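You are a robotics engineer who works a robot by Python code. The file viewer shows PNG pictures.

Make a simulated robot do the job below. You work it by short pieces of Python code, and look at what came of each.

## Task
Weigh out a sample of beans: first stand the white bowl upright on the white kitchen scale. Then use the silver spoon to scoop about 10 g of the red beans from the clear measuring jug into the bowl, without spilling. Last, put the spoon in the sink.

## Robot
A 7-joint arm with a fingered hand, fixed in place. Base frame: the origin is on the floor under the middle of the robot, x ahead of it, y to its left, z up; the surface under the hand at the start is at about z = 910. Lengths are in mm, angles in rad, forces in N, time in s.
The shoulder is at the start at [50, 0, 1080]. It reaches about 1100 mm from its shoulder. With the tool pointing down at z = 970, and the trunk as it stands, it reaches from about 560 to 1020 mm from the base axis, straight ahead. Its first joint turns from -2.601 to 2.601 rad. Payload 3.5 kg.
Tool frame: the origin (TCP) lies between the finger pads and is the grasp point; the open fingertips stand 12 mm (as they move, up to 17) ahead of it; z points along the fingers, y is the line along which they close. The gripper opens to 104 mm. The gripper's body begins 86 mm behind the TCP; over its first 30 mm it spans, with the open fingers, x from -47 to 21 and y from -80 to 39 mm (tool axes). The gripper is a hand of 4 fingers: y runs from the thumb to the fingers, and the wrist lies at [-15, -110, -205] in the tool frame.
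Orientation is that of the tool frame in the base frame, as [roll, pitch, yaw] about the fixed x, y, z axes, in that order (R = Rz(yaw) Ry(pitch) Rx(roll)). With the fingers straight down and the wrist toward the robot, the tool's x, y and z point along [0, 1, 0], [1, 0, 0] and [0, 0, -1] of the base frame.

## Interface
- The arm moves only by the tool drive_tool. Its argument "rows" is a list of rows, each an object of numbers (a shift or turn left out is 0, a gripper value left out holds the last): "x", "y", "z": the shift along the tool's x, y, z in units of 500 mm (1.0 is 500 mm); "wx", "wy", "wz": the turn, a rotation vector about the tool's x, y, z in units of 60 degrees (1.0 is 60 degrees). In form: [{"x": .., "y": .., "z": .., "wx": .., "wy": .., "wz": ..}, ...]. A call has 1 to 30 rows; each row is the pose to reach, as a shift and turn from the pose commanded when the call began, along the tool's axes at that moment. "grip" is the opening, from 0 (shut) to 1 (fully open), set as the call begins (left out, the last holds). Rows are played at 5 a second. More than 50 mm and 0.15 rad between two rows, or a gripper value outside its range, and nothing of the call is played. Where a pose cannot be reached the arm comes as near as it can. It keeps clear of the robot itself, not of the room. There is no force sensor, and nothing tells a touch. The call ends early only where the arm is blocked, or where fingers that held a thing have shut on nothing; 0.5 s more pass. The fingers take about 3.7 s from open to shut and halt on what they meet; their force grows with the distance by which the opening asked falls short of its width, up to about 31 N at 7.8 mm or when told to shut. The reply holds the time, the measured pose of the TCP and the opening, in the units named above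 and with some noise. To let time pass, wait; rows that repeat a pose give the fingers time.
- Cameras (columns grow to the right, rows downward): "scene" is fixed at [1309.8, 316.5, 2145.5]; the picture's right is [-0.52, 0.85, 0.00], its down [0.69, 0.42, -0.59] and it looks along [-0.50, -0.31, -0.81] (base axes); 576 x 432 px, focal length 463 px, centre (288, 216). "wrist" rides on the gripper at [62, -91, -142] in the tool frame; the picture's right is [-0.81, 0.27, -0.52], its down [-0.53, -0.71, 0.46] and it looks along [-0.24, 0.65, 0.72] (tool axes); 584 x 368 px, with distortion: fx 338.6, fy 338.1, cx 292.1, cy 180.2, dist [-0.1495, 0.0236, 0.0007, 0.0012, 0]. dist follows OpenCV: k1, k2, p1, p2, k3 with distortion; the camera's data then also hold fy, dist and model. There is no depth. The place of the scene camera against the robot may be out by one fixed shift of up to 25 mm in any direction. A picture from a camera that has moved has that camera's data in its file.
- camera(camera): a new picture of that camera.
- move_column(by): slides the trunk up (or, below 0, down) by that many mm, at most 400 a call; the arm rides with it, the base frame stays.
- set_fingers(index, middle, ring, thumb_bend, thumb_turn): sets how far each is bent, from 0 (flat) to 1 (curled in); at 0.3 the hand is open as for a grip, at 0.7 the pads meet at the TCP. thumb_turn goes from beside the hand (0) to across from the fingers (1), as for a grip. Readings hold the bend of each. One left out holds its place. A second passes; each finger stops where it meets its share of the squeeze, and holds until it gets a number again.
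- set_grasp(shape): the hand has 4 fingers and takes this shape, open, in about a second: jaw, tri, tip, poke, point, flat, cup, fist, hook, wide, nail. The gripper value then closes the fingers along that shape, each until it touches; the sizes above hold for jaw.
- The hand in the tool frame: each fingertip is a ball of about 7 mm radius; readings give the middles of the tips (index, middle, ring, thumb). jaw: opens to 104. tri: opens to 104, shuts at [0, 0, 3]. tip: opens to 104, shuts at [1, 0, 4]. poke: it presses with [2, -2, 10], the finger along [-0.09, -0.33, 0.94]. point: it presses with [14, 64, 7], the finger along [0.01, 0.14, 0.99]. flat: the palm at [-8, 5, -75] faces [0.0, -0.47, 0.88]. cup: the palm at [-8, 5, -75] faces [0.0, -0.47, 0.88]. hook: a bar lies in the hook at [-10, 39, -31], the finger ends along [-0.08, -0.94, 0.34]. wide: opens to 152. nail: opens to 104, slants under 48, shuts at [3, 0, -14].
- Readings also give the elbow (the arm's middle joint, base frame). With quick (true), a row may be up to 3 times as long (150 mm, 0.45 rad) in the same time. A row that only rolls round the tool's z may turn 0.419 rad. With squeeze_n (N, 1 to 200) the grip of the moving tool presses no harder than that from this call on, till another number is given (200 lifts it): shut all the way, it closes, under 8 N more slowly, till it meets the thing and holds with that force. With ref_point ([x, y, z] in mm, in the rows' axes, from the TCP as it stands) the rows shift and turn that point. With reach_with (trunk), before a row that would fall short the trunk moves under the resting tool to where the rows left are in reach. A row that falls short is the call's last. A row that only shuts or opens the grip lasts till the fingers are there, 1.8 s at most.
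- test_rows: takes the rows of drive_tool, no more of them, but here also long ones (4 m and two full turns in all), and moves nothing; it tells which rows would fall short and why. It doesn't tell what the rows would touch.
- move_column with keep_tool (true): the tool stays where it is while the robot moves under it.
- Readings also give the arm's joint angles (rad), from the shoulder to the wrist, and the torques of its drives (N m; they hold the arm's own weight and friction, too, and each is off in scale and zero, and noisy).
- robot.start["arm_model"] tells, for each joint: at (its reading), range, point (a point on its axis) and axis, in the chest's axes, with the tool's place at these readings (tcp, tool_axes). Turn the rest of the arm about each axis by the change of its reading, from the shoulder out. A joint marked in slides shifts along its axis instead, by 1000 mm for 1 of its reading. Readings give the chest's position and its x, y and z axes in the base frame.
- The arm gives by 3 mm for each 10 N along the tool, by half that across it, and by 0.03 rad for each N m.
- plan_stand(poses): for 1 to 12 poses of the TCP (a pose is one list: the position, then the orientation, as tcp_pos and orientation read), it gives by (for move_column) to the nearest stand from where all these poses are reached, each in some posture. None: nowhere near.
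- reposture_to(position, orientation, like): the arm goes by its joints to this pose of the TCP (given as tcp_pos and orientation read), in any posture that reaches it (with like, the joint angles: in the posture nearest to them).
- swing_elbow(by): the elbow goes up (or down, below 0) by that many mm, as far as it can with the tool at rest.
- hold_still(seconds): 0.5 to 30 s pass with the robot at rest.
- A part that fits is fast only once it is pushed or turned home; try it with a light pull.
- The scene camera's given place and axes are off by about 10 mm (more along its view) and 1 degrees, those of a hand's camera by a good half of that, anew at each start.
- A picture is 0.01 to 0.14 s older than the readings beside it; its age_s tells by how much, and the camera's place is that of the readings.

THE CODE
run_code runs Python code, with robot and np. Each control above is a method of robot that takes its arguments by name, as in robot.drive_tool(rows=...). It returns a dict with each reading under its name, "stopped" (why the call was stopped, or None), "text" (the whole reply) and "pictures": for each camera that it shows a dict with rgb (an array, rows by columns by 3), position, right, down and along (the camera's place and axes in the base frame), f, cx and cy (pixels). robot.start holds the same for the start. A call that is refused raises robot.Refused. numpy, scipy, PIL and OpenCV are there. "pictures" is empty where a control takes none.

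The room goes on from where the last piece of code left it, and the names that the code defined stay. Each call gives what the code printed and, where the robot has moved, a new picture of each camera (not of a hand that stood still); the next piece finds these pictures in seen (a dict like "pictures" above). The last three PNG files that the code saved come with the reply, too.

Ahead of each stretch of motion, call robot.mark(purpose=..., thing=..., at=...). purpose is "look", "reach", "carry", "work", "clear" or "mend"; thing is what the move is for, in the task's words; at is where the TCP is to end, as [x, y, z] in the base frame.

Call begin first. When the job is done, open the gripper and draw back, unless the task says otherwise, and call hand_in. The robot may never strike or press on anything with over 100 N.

Request:
begin()

```text
The code runs in /workdir/runs/start0.
time_s: 0.0
tcp_pos: [466.2, -185.8, 1187.7]
orientation: [3.141, 0.0, 1.571]
grip_width: 103.9
shape: jaw
bend: [0.3, 0.3, 0.3, 0.3, 0.97]
fingertips: [[6.0, 58.5, 3.0], [-11.1, 59.0, 3.8], [-27.9, 58.8, 0.7], [0.1, -58.7, 2.3]]
joint angles: [0.579, 2.279, 0.04, 0.04, 0.339, -1.709, -0.433]
joint torques: [-1.09, 11.25, 22.27, 17.32, 0.38, 0.47, 0.09]
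elbow: [290.7, -157.9, 1325.1]
trunk travel left (down, up): [-565.0, 145.0]
chest position: [-0.6, -0.4, 1079.1]
chest axes: [[1.0, 0.0, 0.0007], [0.0, 1.0, -0.0001], [-0.0007, 0.0001, 1.0]]
at 0 s; pictures: scene, wrist
```

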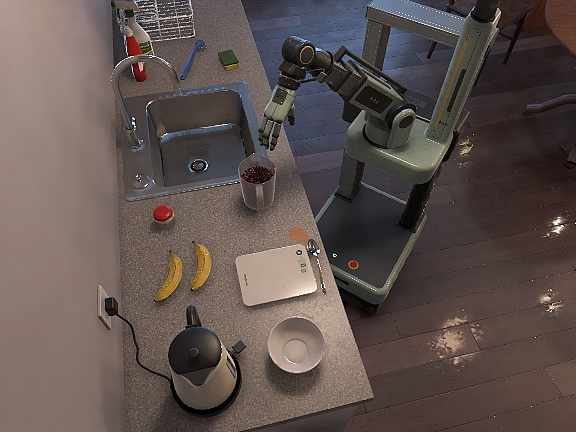

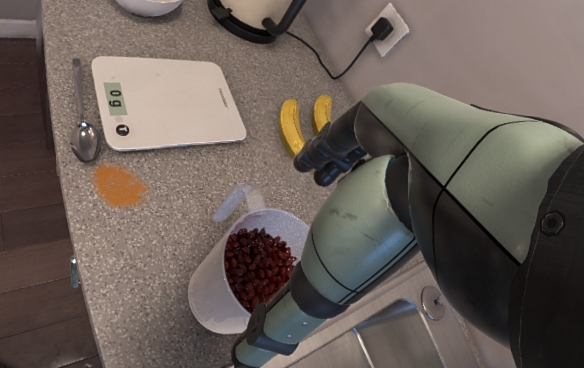

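```python
import numpy as np, cv2
from PIL import Image
s=robot.start
for k,v in s.items():
    if k!='pictures': print(k,v)
for k,p in s['pictures'].items():
    print(k,{a:b for a,b in p.items() if a!='rgb'})
def crop(p,box,sc,name):
    im=Image.fromarray(p['rgb'] if isinstance(p,dict) else p).crop(box)
    im=im.resize((int(im.width*sc),int(im.height*sc)),Image.BICUBIC); im.save(name)
crop(s['pictures']['scene'],(200,130,380,400),5,'a.png')
crop(s['pictures']['wrist'],(0,0,584,368),2.5,'b.png')
crop(s['pictures']['scene'],(100,40,320,240),5,'c.png')
```

```text
stopped None
text time_s: 0.0
tcp_pos: [466.2, -185.8, 1187.7]
orientation: [3.141, 0.0, 1.571]
grip_width: 103.9
shape: jaw
bend: [0.3, 0.3, 0.3, 0.3, 0.97]
fingertips: [[6.0, 58.5, 3.0], [-11.1, 59.0, 3.8], [-27.9, 58.8, 0.7], [0.1, -58.7, 2.3]]
joint angles: [0.579, 2.279, 0.04, 0.04, 0.339, -1.709, -0.433]
joint torques: [-1.09, 11.25, 22.27, 17.32, 0.38, 0.47, 0.09]
elbow: [290.7, -157.9, 1325.1]
trunk travel left (down, up): [-565.0, 145.0]
chest position: [-0.6, -0.4, 1079.1]
chest axes: [[1.0, 0.0, 0.0007], [0.0, 1.0, -0.0001], [-0.0007, 0.0001, 1.0]]
time_s 0.0
tcp_pos [466.2, -185.8, 1187.7]
orientation [3.141, 0.0, 1.571]
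grip_width 103.9
shape jaw
bend [0.3, 0.3, 0.3, 0.3, 0.97]
fingertips [[6.0, 58.5, 3.0], [-11.1, 59.0, 3.8], [-27.9, 58.8, 0.7], [0.1, -58.7, 2.3]]
joint angles [0.579, 2.279, 0.04, 0.04, 0.339, -1.709, -0.433]
joint torques [-1.09, 11.25, 22.27, 17.32, 0.38, 0.47, 0.09]
elbow [290.7, -157.9, 1325.1]
trunk travel left (down, up) [-565.0, 145.0]
chest position [-0.6, -0.4, 1079.1]
chest axes [[1.0, 0.0, 0.0007], [0.0, 1.0, -0.0001], [-0.0007, 0.0001, 1.0]]
arm_model {'at': [0.57893, 2.27905, 0.04084, 0.04084, 0.33859, -1.70815, -0.43284], 'range': [[-2.56563, 2.56563], [0.66323, 2.40855], [0.0, 0.24435], [0.0, 0.24435], [-2.86234, 2.86234], [-2.00713, 2.00713], [-3.00197, 3.00197]], 'point': [[50.6, -0.1, -129.4], [50.7, -0.1, 0.6], [254.9, -133.5, 209.2], [293.6, -158.8, 248.8], [293.6, -158.8, 248.8], [357.2, -200.4, 313.8], [396.3, -200.4, 261.9]], 'axis': [[-0.0007, 0.0001, -1.0], [-0.5471, -0.8371, 0.0003], [0.6362, -0.4156, 0.65], [0.6362, -0.4156, 0.65], [0.6362, -0.4156, 0.65], [-0.3353, -0.9077, -0.2522], [0.6012, -0.0001, -0.7991]], 'slides': [False, False, True, True, False, False, False], 'tcp': [467.5, -185.4, 108.5], 'tool_axes': [[0.0001, 1.0, 0.0], [1.0, -0.0001, -0.0008], [-0.0008, 0.0, -1.0]]}
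scene {'position': array([1309.8,  316.5, 2145.5]), 'right': array([-0.5235,  0.852 ,  0.    ]), 'down': array([ 0.6892,  0.4234, -0.5879]), 'along': array([-0.5009, -0.3077, -0.8089]), 'f': 463.4, 'cx': 288.0, 'cy': 216.0, 'age_s': 0.031}
wrist {'position': array([ 375. , -123.8, 1330.2]), 'right': array([ 0.2758, -0.81  ,  0.5175]), 'down': array([-0.7132, -0.5335, -0.4548]), 'along': array([ 0.6444, -0.2437, -0.7248]), 'f': 338.6, 'cx': 292.1, 'cy': 180.2, 'fy': 338.1, 'dist': array([-0.1495,  0.0236,  0.0007,  0.0012,  0.    ]), 'model': 'radial', 'age_s': 0.026}
at 0 s; pictures: a.png, b.png, c.png
```

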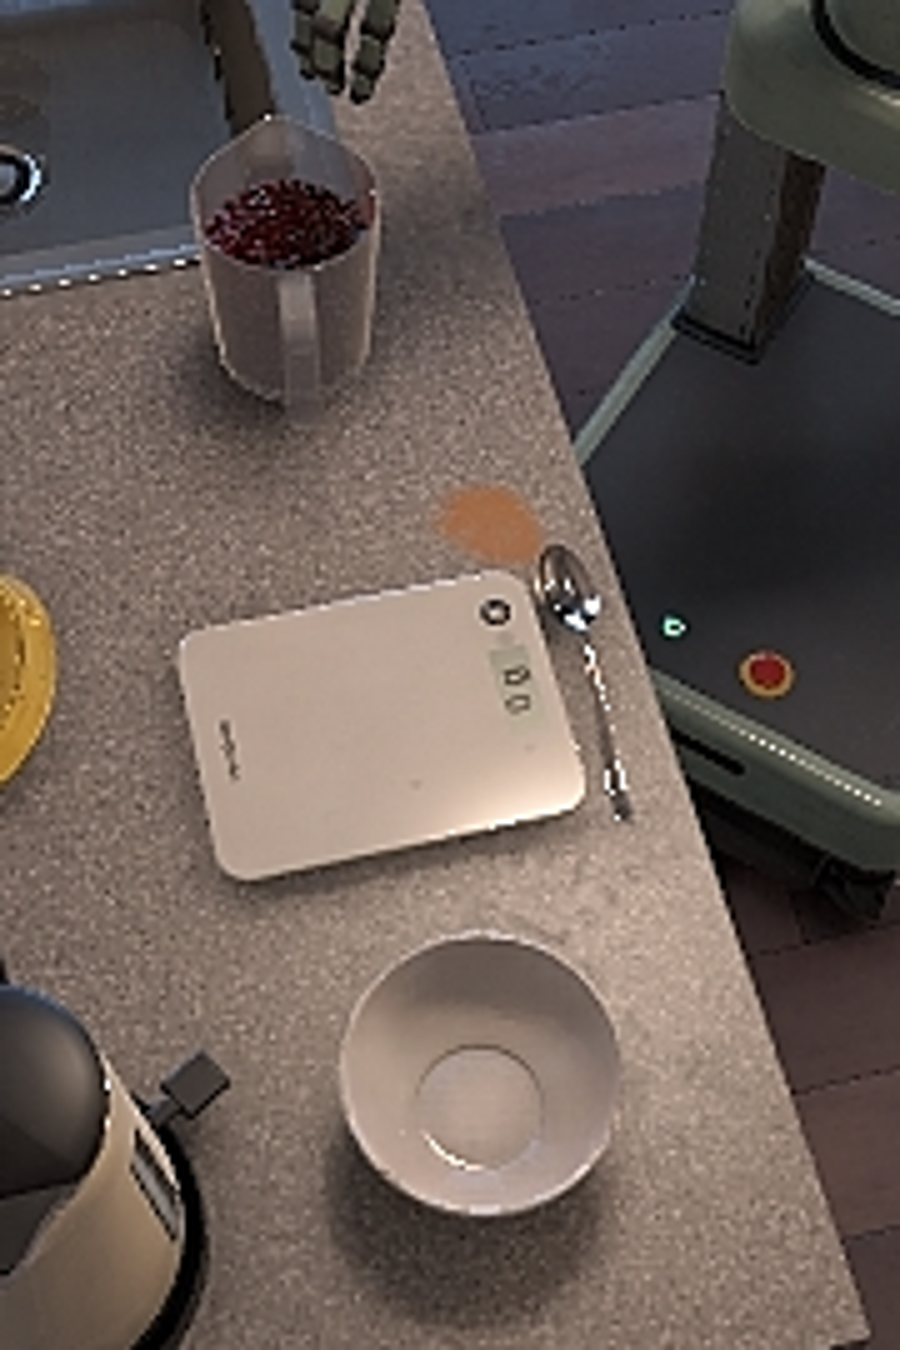

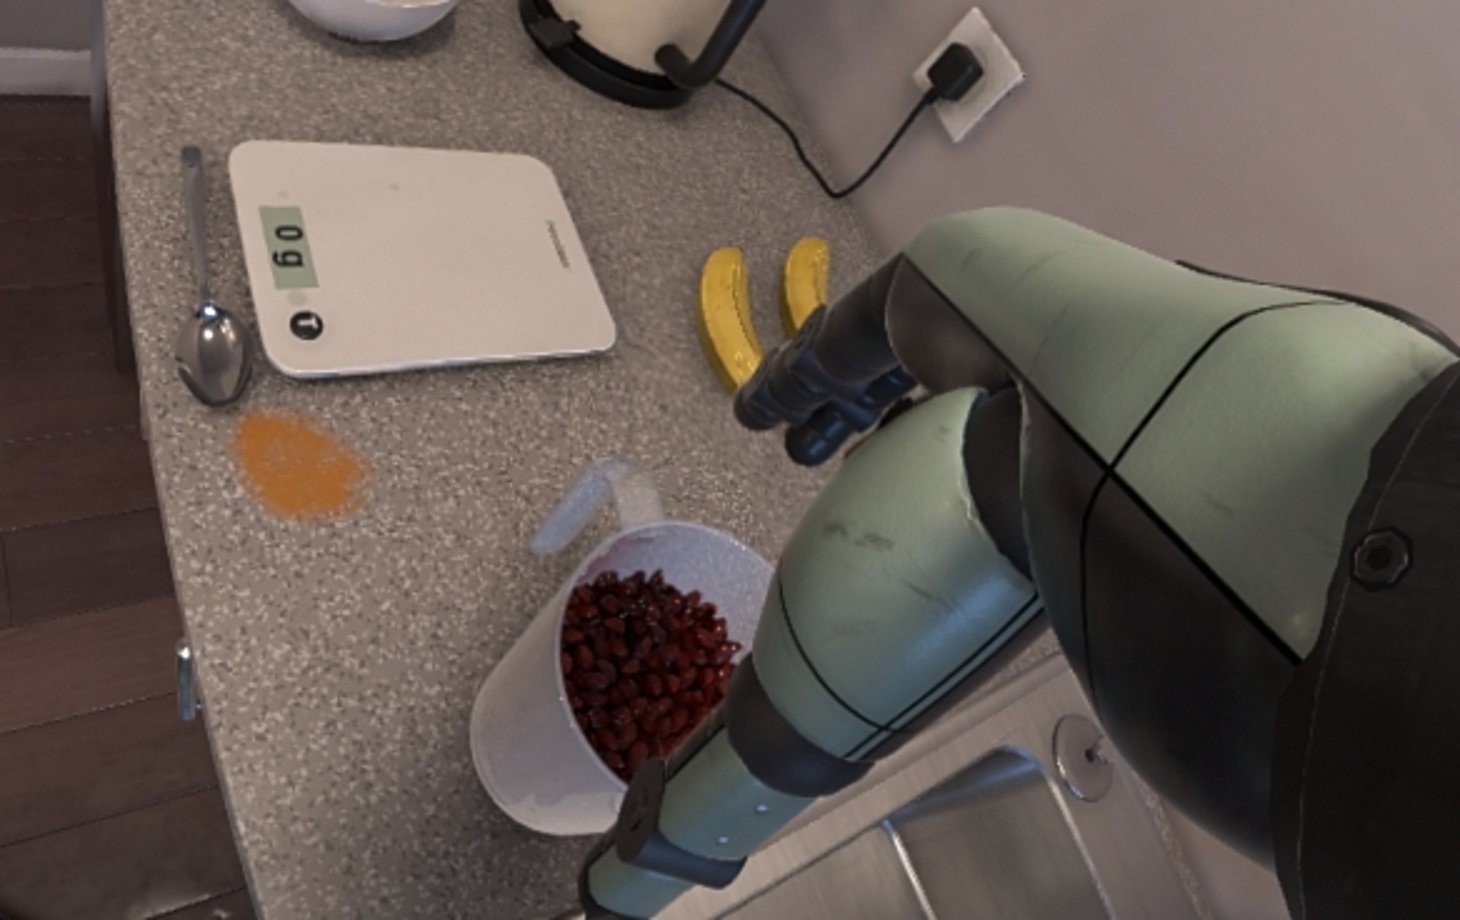

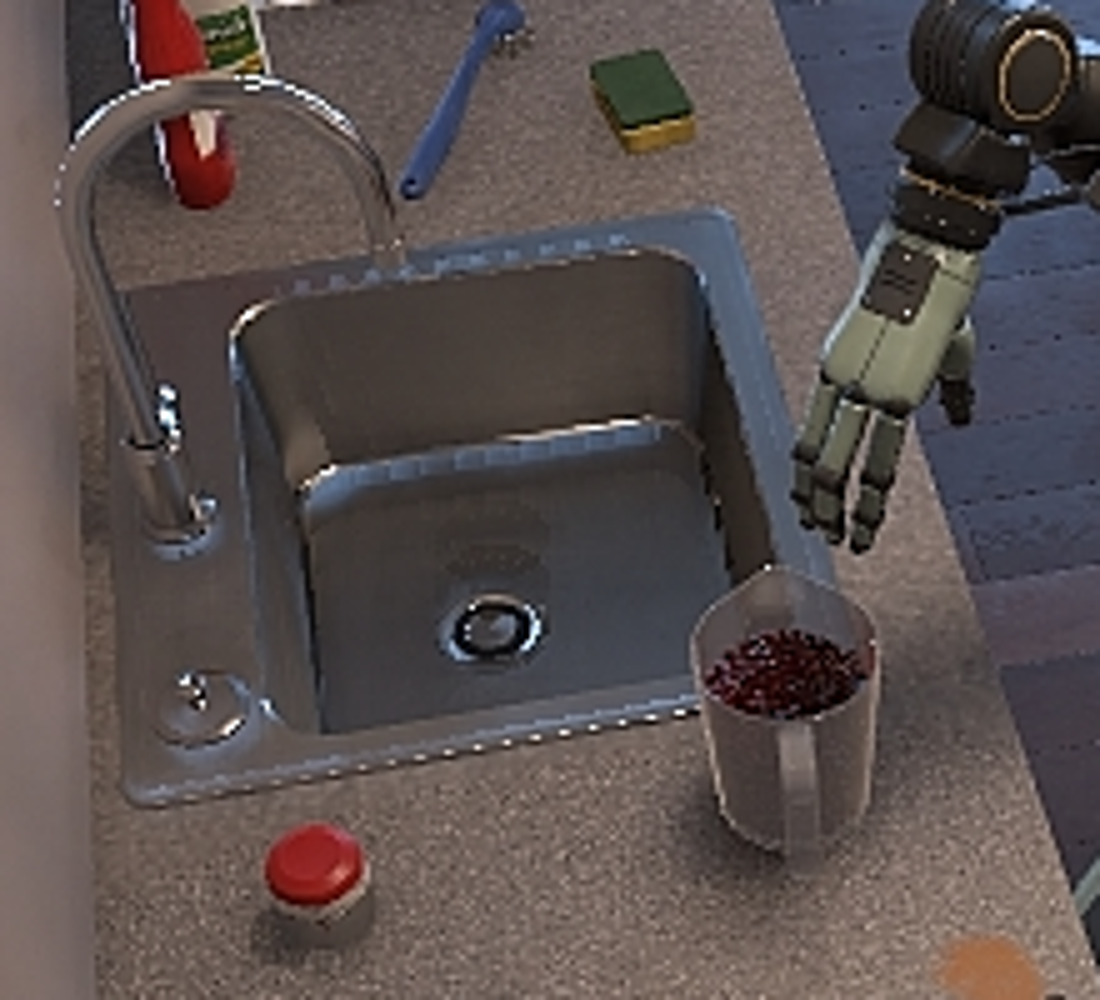

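```python
from scipy.spatial.transform import Rotation as Rot
from scipy.optimize import least_squares
np.set_printoptions(precision=3,suppress=True,linewidth=160)
def camR(p): return np.array([p['right'],p['down'],p['along']]).T
def Kd(p):
    K=np.array([[p['f'],0,p['cx']],[0,p.get('fy',p['f']),p['cy']],[0,0,1.]])
    return K,np.array(p.get('dist',np.zeros(5)),float)
def ray(p,u,v):
    K,d=Kd(p)
    x=cv2.undistortPointsIter(np.array([[[u,v]]],float),K,d,None,None,(3,100,1e-9))[0,0] if hasattr(cv2,'undistortPointsIter') else cv2.undistortPoints(np.array([[[u,v]]],float),K,d)[0,0]
    r=camR(p)@np.array([x[0],x[1],1.]); return r/np.linalg.norm(r)
def onz(p,u,v,z):
    r=ray(p,u,v); o=np.array(p['position']); return o+r*(z-o[2])/r[2]
def proj(p,P):
    P=np.atleast_2d(P).astype(float); K,d=Kd(p)
    c=(P-p['position'])@camR(p)
    x=c[:,0]/c[:,2]; y=c[:,1]/c[:,2]; r2=x*x+y*y
    k=1+d[0]*r2+d[1]*r2*r2+d[4]*r2**3
    xd=x*k+2*d[2]*x*y+d[3]*(r2+2*x*x); yd=y*k+d[2]*(r2+2*y*y)+2*d[3]*x*y
    return np.c_[K[0,0]*xd+K[0,2],K[1,1]*yd+K[1,2]]
def tri(obs):
    A=np.zeros((3,3));b=np.zeros(3)
    for p,u,v in obs:
        r=ray(p,u,v);M=np.eye(3)-np.outer(r,r);A+=M;b+=M@p['position']
    X=np.linalg.solve(A,b)
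    return X,[float(np.linalg.norm(np.cross(X-p['position'],ray(p,u,v)))) for p,u,v in obs]
def avg(cam,n=6):
    ps=[robot.camera(camera=cam)['pictures'][cam] for i in range(n)]
    p=dict(ps[-1]); p['rgb']=np.clip(np.mean([q['rgb'].astype(float) for q in ps],0)+.5,0,255).astype(np.uint8)
    for k in ('position','right','down','along'): p[k]=np.mean([q[k] for q in ps],0)
    return p
from PIL import ImageDraw
def zoom(p,box,sc,name,pts=None,step=10,gam=1.0,lines=None):
    a=p['rgb'] if isinstance(p,dict) else p
    if gam!=1: a=(255*(a/255.)**gam).astype(np.uint8)
    im=Image.fromarray(a).crop(box); im=im.resize((int(im.width*sc),int(im.height*sc)),Image.BICUBIC)
    d=ImageDraw.Draw(im)
    f=lambda u,v:((u+.5-box[0])*sc,(v+.5-box[1])*sc)
    for u in range((box[0]//step+1)*step,box[2],step):
        x=f(u,0)[0]; d.line([(x,0),(x,8)],fill='yellow'); d.text((x-8,9),str(u),fill='yellow')
    for v in range((box[1]//step+1)*step,box[3],step):
        y=f(0,v)[1]; d.line([(0,y),(8,y)],fill='yellow'); d.text((10,y-5),str(v),fill='yellow')
    if pts is not None:
        for u,v in pts:
            x,y=f(u,v); d.ellipse([x-1.5,y-1.5,x+1.5,y+1.5],fill='lime')
    im.save(name)
S0=avg('scene',10); W0=avg('wrist',10)
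print(S0['position'],W0['position'])
zoom(W0,(50,30,270,220),6,'a.png')
zoom(S0,(225,215,345,315),10,'b.png')
zoom(W0,(170,170,330,350),6,'c.png')
```

```text
[1309.8  316.5 2145.5] [ 375.  -123.8 1330.2]
at 0 s; pictures: a.png, b.png, c.png
```

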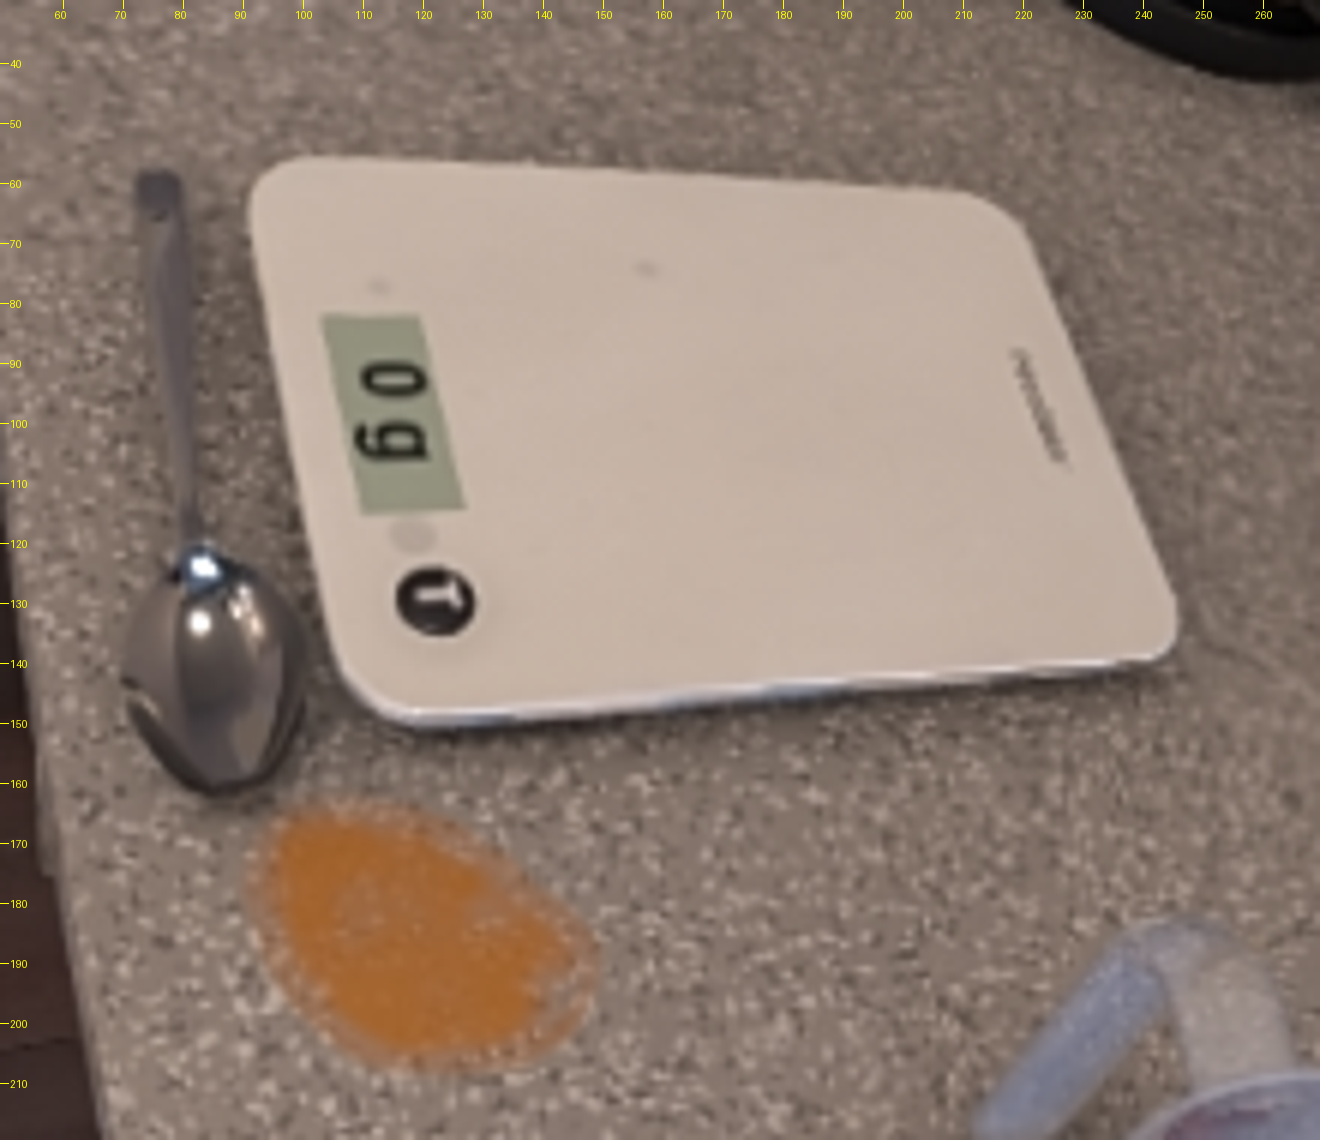

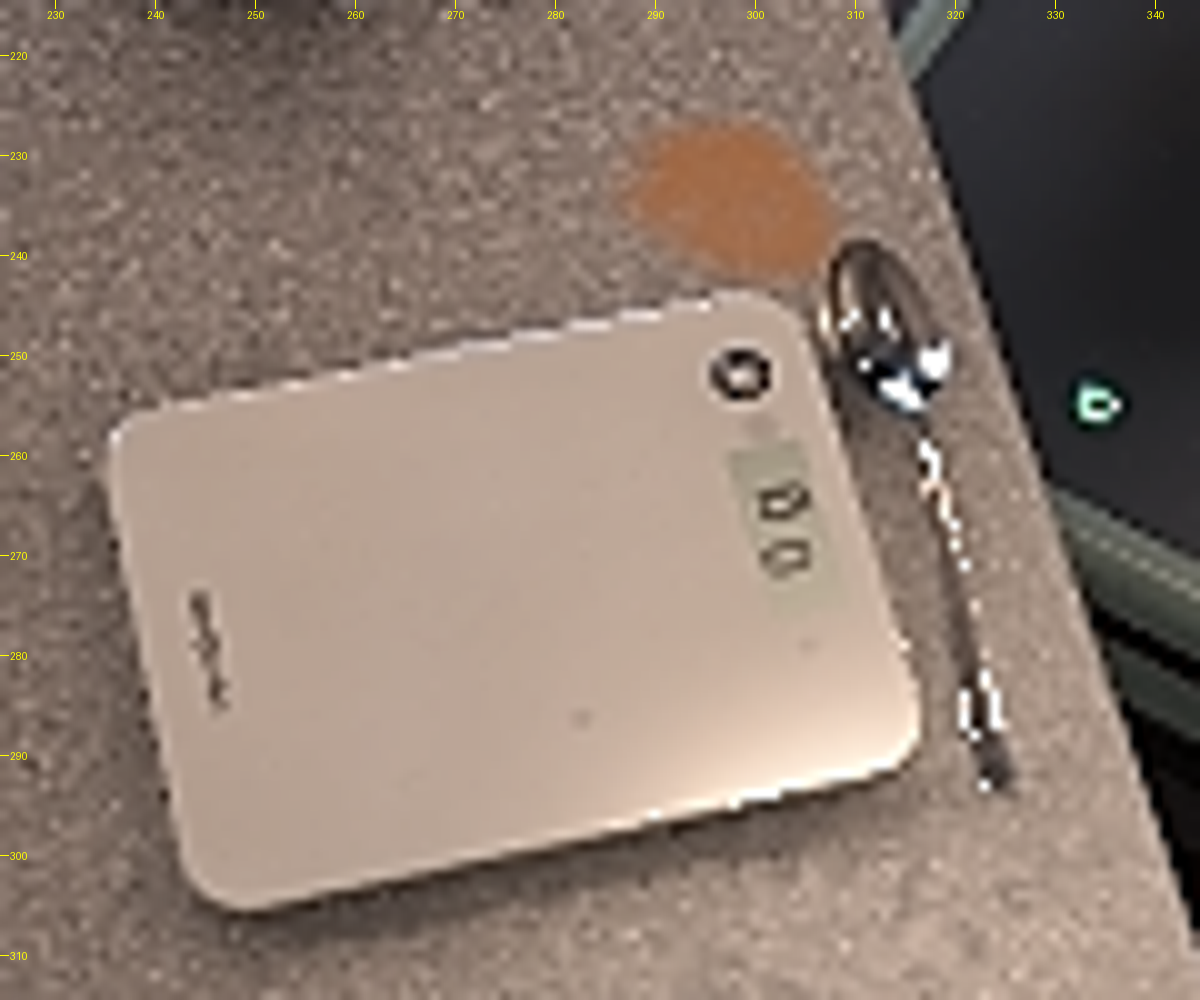

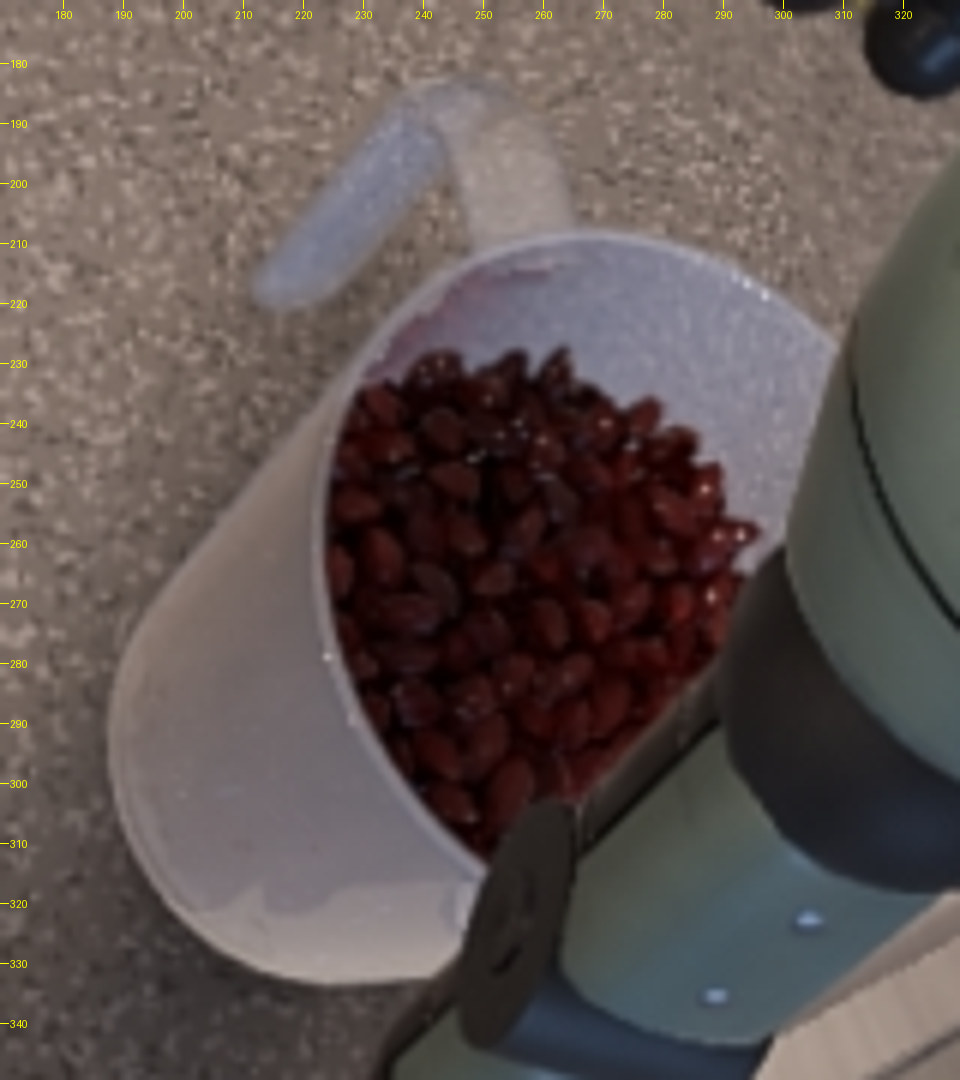

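```python
pairs={'T':((122,129.7),(298.6,252)),'spot':((157,74.3),(282.6,286.3)),'spot2':((112.5,77.2),(305.4,279)),'logoA':((218.7,88),(246.3,285.4)),'logoB':((226.3,106.3),(244.2,273.8)),
'stain':((119,186),(297.8,234.6)),'sp_end':((75.7,58.2),(324.4,293.2)),'sp_tip':((86.5,161.7),(310,238.4)),'lcd1':((127.1,114.2),(297.3,259.8))}
for k,(a,b) in pairs.items():
    X,e=tri([(W0,*a),(S0,*b)]); print(k,X,np.round(e,1),onz(W0,*a,910),onz(S0,*b,910))
zoom(S0,(255,305,340,390),12,'a.png',step=5)
zoom(S0,(225,135,295,220),12,'b.png',step=5)
zoom(S0,(245,25,385,165),8,'c.png',gam=.7,pts=proj(S0,np.array(s['tcp_pos'])+Rot.from_euler('xyz',s['orientation']).apply(s['fingertips'])))
```

```text
T [648.123 -27.554 930.799] [20.8 20.8] [652.276  -3.112 910.   ] [645.718 -52.627 910.   ]
spot [772.813  -6.732 928.138] [21.7 21.7] [779.817  18.568 910.   ] [772.94  -32.098 910.   ]
spot2 [716.157  36.352 929.665] [20.7 20.7] [722.899  63.478 910.   ] [716.451  13.268 910.   ]
logoA [828.898 -96.727 927.354] [22.5 22.5] [835.898 -74.332 910.   ] [ 826.899 -125.607  910.   ]
logoB [ 801.397 -124.608  927.346] [21.6 21.6] [ 808.01  -103.971  910.   ] [ 798.005 -153.231  910.   ]
stain [584.552 -68.172 913.168] [20.7 20.7] [576.732 -49.104 910.   ] [591.044 -88.192 910.   ]
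sp_end [719.021 102.855 915.844] [20.6 20.6] [714.47  124.866 910.   ] [727.768  84.562 910.   ]
sp_tip [582.957 -22.604 928.704] [22.5 22.5] [581.563   2.915 910.   ] [583.185 -47.642 910.   ]
lcd1 [674.129 -17.325 930.449] [20.2 20.2] [679.629   6.984 910.   ] [671.998 -41.633 910.   ]
at 0 s; pictures: a.png, b.png, c.png
```

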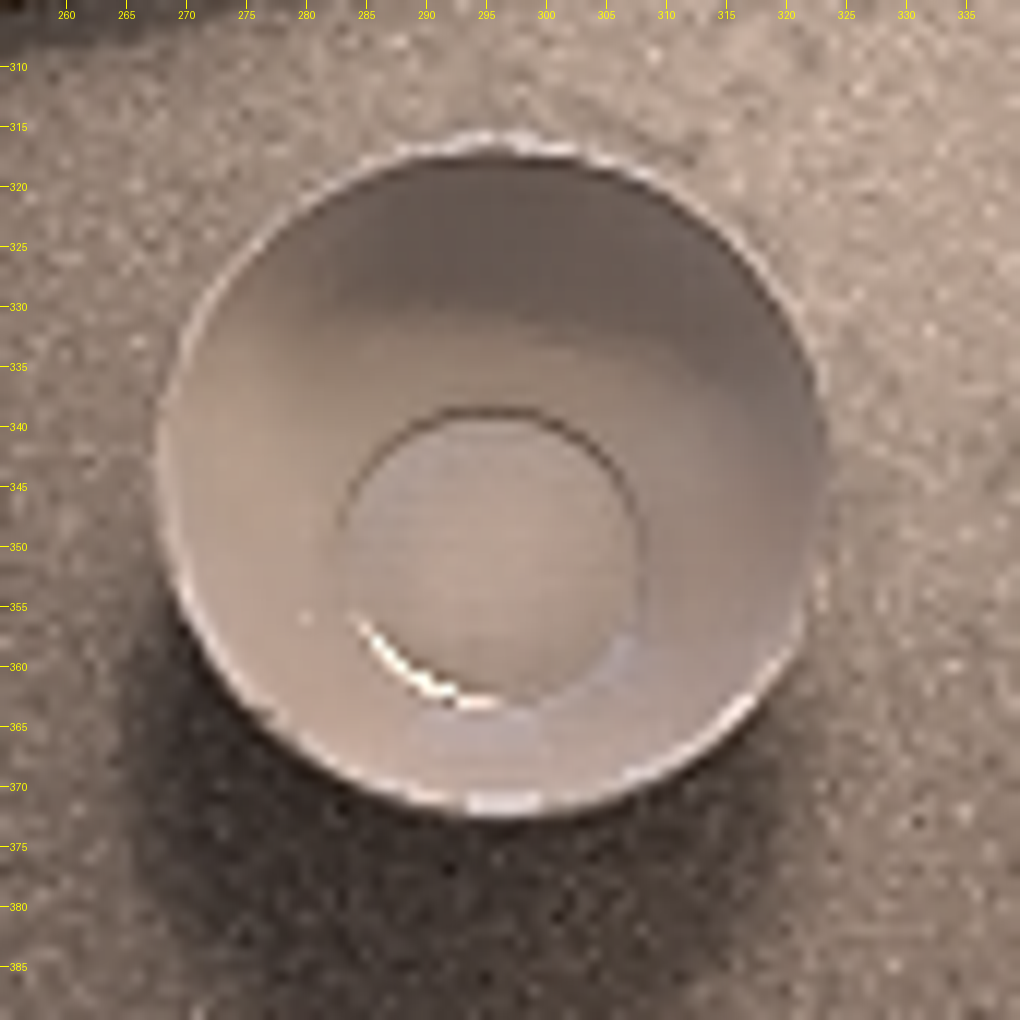

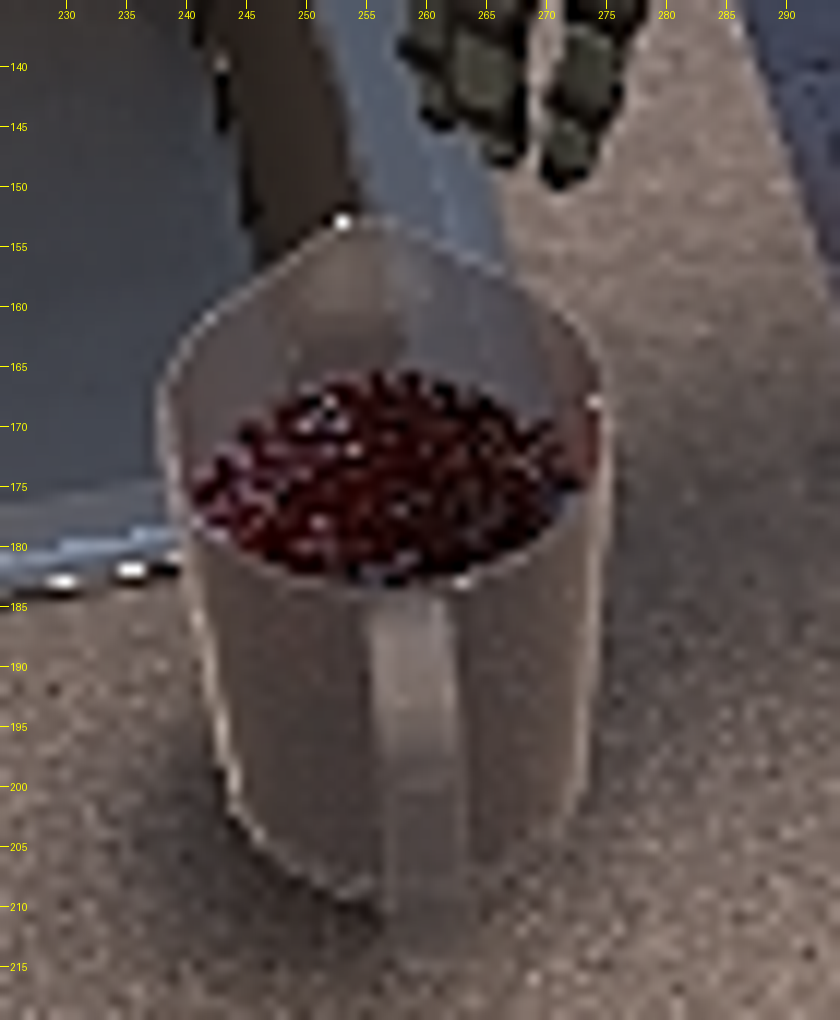

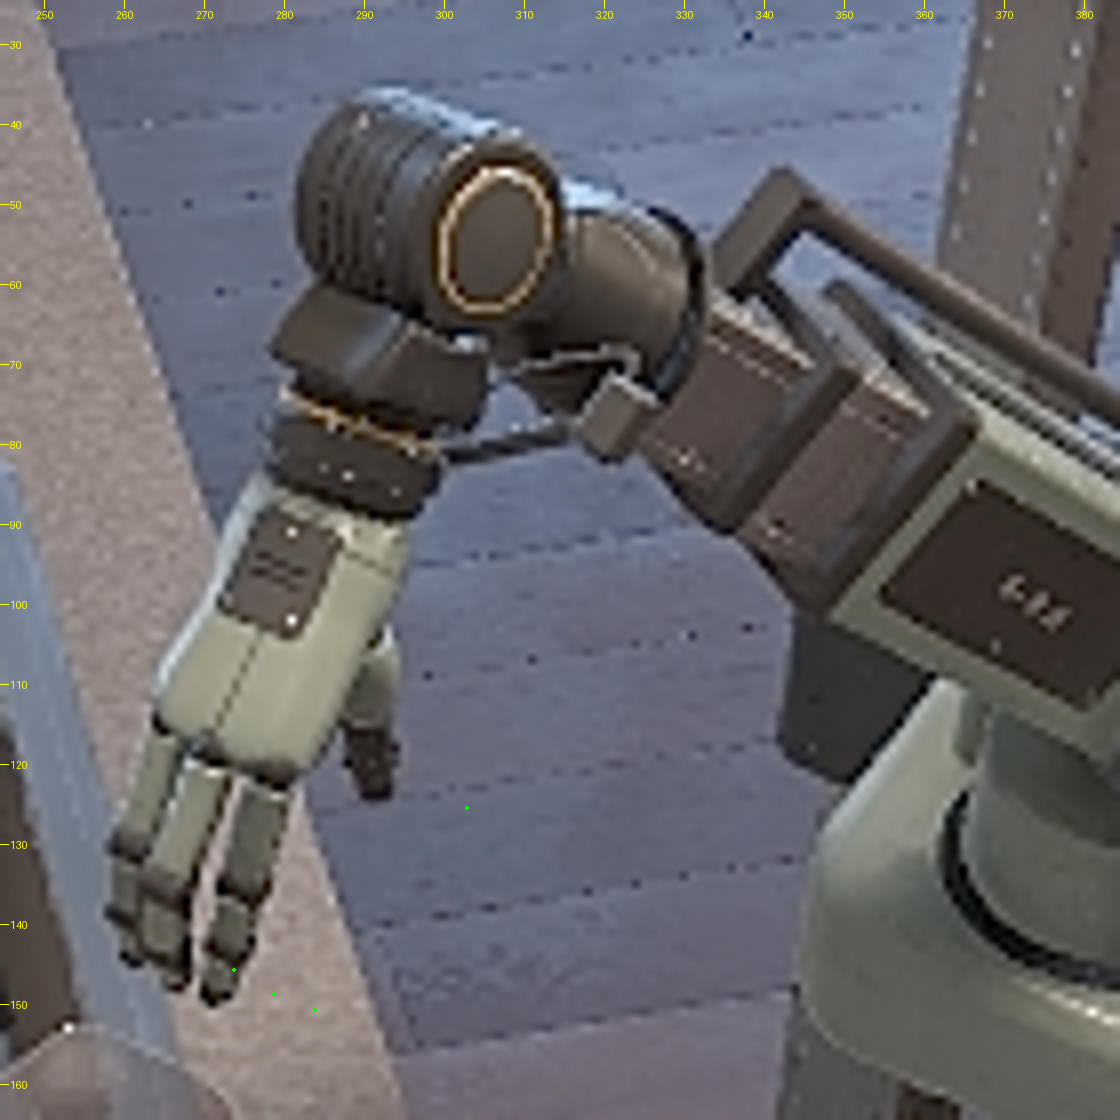

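```python
def pose(r): return np.array(r['tcp_pos'],float),Rot.from_euler('xyz',r['orientation']).as_matrix()
def tips(r):
    p,R=pose(r); return p+np.array(r['fingertips'])@R.T
print(proj(W0,tips(s)))
zoom(W0,(270,85,380,200),10,'a.png',pts=proj(W0,tips(s)),gam=.6,step=5)
zoom(W0,(190,0,430,100),6,'b.png',gam=.8)
zoom(S0,(90,230,260,420),6,'c.png',gam=.8)
```

```text
[[309.934 163.368]
 [330.313 177.737]
 [352.899 189.416]
 [255.799 354.136]]
at 0 s; pictures: a.png, b.png, c.png
```

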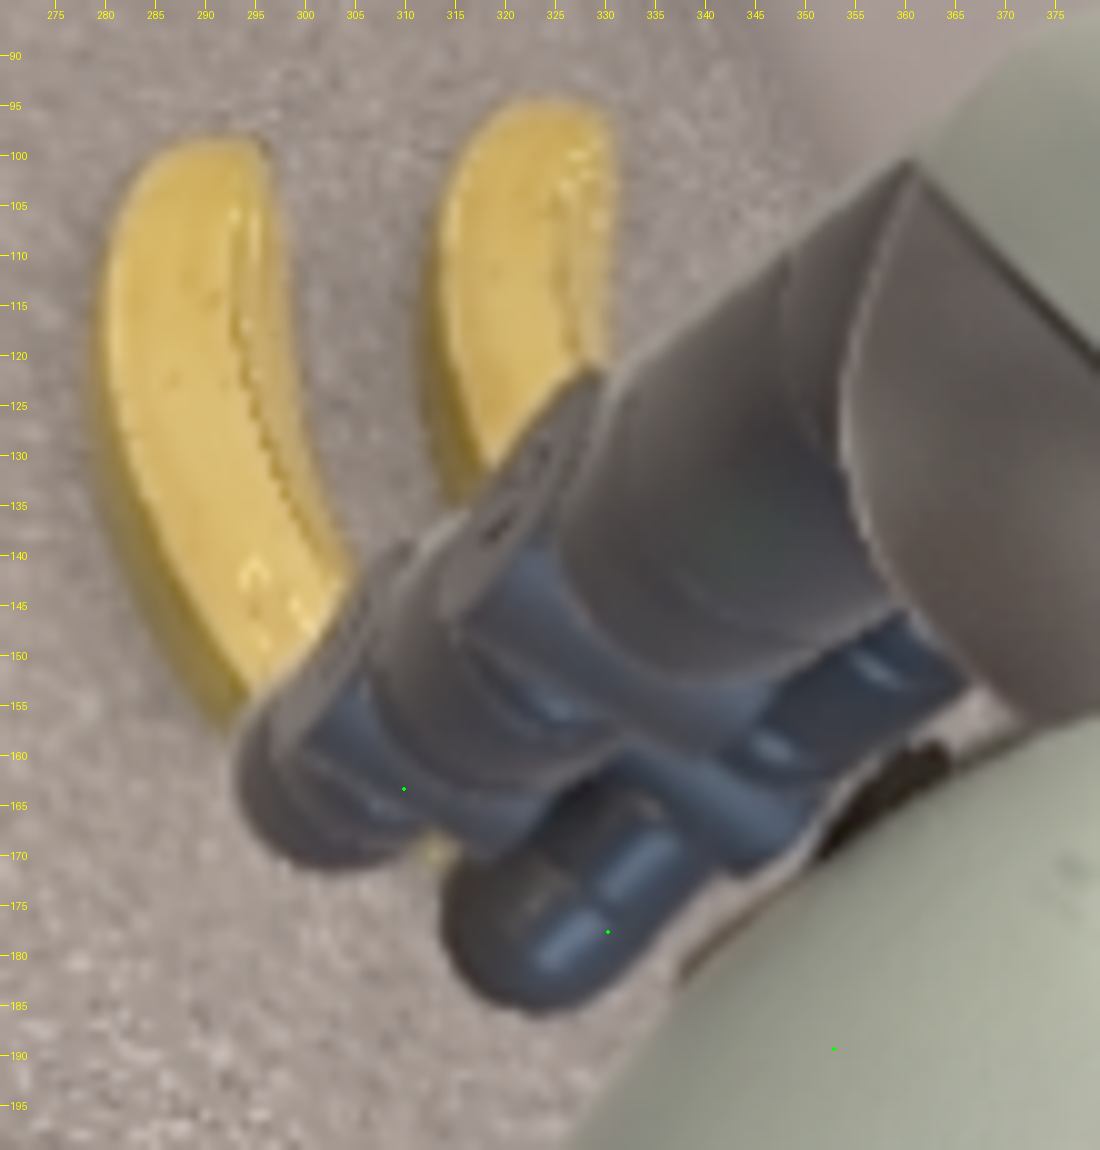

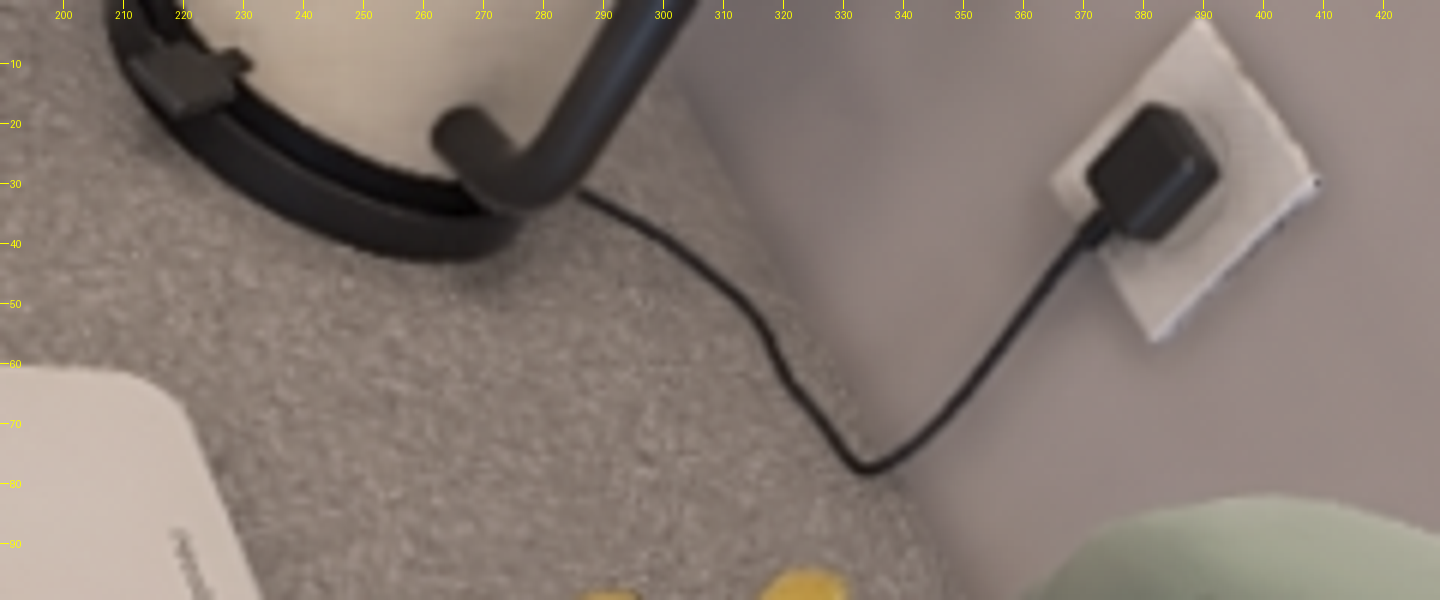

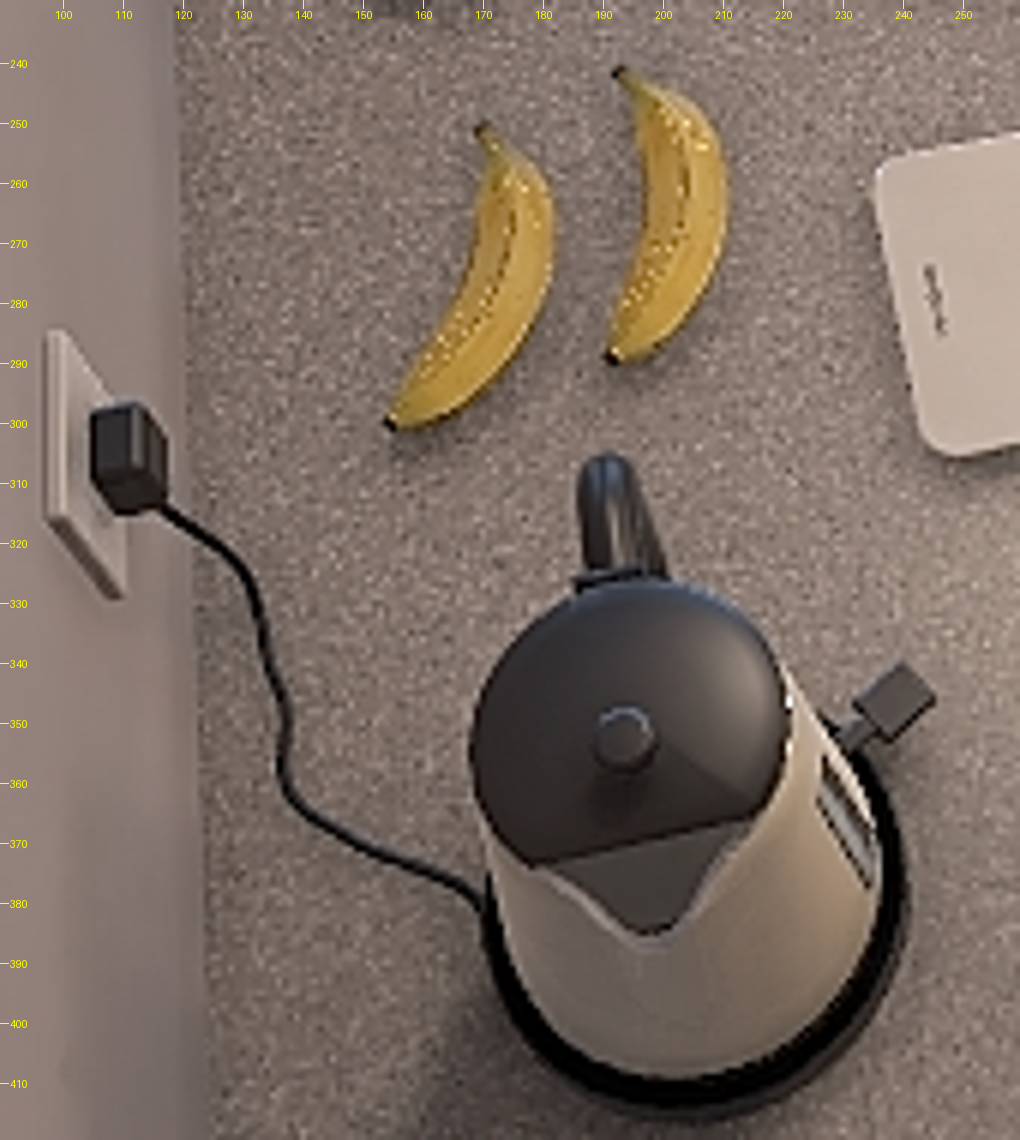

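```python
def corr(p,x):
    q=dict(p); R=camR(p); U,_,Vt=np.linalg.svd(R); R=U@Vt
    q['position']=np.array(p['position'])+R@x[:3]
    R2=R@Rot.from_rotvec(x[3:6]).as_matrix(); q['right'],q['down'],q['along']=R2.T
    return q
views={'S0':S0,'W0':W0}
OBS={k:{'W0':a,'S0':b} for k,(a,b) in pairs.items()}
OBS.update({'sockA':{'W0':(389.7,2.7),'S0':(100.3,315.3)},'sockB':{'W0':(408.3,29.5),'S0':(99.8,284.5)},'sockC':{'W0':(364.6,29.3),'S0':(110,328.5)},'lever':{'W0':(219.5,11.5),'S0':(238.5,346)}})
T0=tips(s)
KN=[('S0',T0[0],(271.4,147.9)),('S0',T0[1],(266.4,146)),('S0',T0[2],(261.4,143)),('S0',T0[3],(291.2,122.3)),('W0',T0[0],(302.6,161.8)),('W0',T0[1],(323.2,176.2))]
PLANES=[(['T','spot','spot2','logoA','logoB','lcd1'],None),(['stain'],(910,3))]
def bundle():
    global XS,XW,PT
    names=list(OBS)
    P0=np.array([tri([(views[v],*uv) for v,uv in OBS[n].items()])[0] for n in names])
    def res(x):
        V={k:corr(p,x[:6] if k[0]=='S' else x[6:12]) for k,p in views.items()}
        P=dict(zip(names,x[12:].reshape(-1,3)))
        r=[x[:3]/17,x[3:6]/.015,x[6:9]/5,x[9:12]/.009]
        for n in names:
            for v,uv in OBS[n].items(): r.append((proj(V[v],P[n])[0]-uv)/.5)
        for v,X,uv in KN: r.append((proj(V[v],X)[0]-uv)/.8)
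        for ns,z in PLANES:
            zz=np.array([P[n][2] for n in ns]); r.append((zz-zz.mean())/.5)
            if z: r.append([(zz.mean()-z[0])/z[1]])
        return np.concatenate(r)
    o=least_squares(res,np.r_[np.zeros(12),P0.ravel()],x_scale='jac',loss='soft_l1',f_scale=1.5)
    XS,XW=o.x[:6],o.x[6:12]; PT=dict(zip(names,o.x[12:].reshape(-1,3)))
    sd=np.sqrt(np.diag(np.linalg.inv(o.jac.T@o.jac)))
    print('cost',o.cost,len(o.fun),'\nS',XS,sd[:6],'\nW',XW,sd[6:12])
    for i,n in enumerate(names): print(n,PT[n].round(1),sd[12+3*i:15+3*i].round(1))
bundle()
S=corr(S0,XS);W=corr(W0,XW)
def fitcircle(obs,x0,fixz=None):
    def res(x):
        z=fixz if fixz is not None else x[2]
        return np.array([np.linalg.norm(onz(p,u,v,z)[:2]-x[:2])-x[3] for p,uv in obs for u,v in uv])
    o=least_squares(res,x0); x=o.x.copy()
    if fixz is not None: x[2]=fixz
    return x,o.fun.std()
z2=lambda box,sc,L:[(box[0]+x/sc-.5,box[1]+y/sc-.5) for x,y in L]
bowlS=z2((255,305),12,[(495,130),(155,460),(828,460),(500,820),(255,240),(735,228),(750,712),(245,708),(370,158),(630,160),(640,787),(370,793)])
bowlSb=z2((255,305),12,[(490,411),(333,560),(643,555),(490,706),(380,660),(375,455),(600,455)])
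for z in (965,975,985): print('bowl',fitcircle([(S,bowlS)],[850,130,z,75],z))
print('bowl floor',fitcircle([(S,bowlSb)],[850,130,915,35],917))
jugS=z2((225,135),12,[(160,400),(178,500),(260,570),(380,590),(500,570),(590,495),(608,420),(590,340),(185,340)])
jugW=z2((170,170),6,[(590,232),(480,255),(390,330),(330,440),(315,550),(335,680),(400,790),(470,860),(700,255),(800,315)])
print('jug',fitcircle([(S,jugS),(W,jugW)],[580,-180,1050,55]))
jugWb=z2((170,170),6,[(108,740),(125,840),(190,930),(300,982),(400,980),(122,660)])
jugSb=z2((225,135),12,[(235,820),(300,880),(370,900),(560,850)])
print('jug base',fitcircle([(W,jugWb),(S,jugSb)],[580,-180,910,45],912))
beanW=z2((170,170),6,[(375,385),(430,355),(510,358),(590,385),(650,405),(715,470),(750,530)])
beanS=z2((225,135),12,[(195,490),(250,425),(320,385),(400,373),(480,392),(550,425),(580,480)])
print('beans',fitcircle([(S,beanS),(W,beanW)],[580,-180,1010,50]))
```

```text
cost 6.6942099849648535 84 
S [21.193  1.285  7.536 -0.004  0.011 -0.006] [12.363 11.017 12.277  0.008  0.009  0.007] 
W [ 3.573  0.642 -2.557 -0.002  0.004  0.005] [1.463 1.576 2.911 0.007 0.006 0.008]
T [642.8 -11.6 928.9] [3.  2.6 2.7]
spot [766.5   8.6 928.9] [3.9 3.3 2.8]
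spot2 [711.5  52.3 928.9] [3.7 3.3 2.8]
logoA [819.9 -81.7 928.9] [3.9 3.1 2.8]
logoB [ 792.4 -109.7  929. ] [3.6 2.9 2.7]
stain [578.6 -52.2 910.2] [2.7 2.4 2.5]
sp_end [715.4 119.9 914.6] [4.2 3.8 3.3]
sp_tip [576.9  -4.5 924.6] [2.9 2.6 3. ]
lcd1 [669.1  -1.9 929. ] [3.2 2.8 2.7]
sockA [1139.  -262.3 1121.3] [6.1 4.9 3.8]
sockB [1081.7 -318.9 1121.7] [5.6 4.6 3.5]
sockC [1139.6 -261.9 1040.8] [6.2 4.9 4. ]
lever [985.1   8.7 950.4] [5.4 4.3 3.7]
bowl (array([904.196, 134.675, 965.   ,  75.549]), np.float64(1.4313056654454166))
bowl (array([907.533, 136.363, 975.   ,  74.905]), np.float64(1.4191103116169275))
bowl (array([910.87 , 138.051, 985.   ,  74.262]), np.float64(1.4069149573740642))
bowl floor (array([907.26 , 135.923, 917.   ,  34.215]), np.float64(0.45286822391152365))
jug (array([ 521.945, -239.768, 1054.741,   58.803]), np.float64(0.607862288529888))
jug base (array([ 522.018, -239.766,  912.   ,   51.082]), np.float64(1.225499993777617))
beans (array([ 572.741, -201.713, 1081.231,   53.595]), np.float64(6.009427866589404))
at 0 s; pictures: none, as the robot has not moved
```

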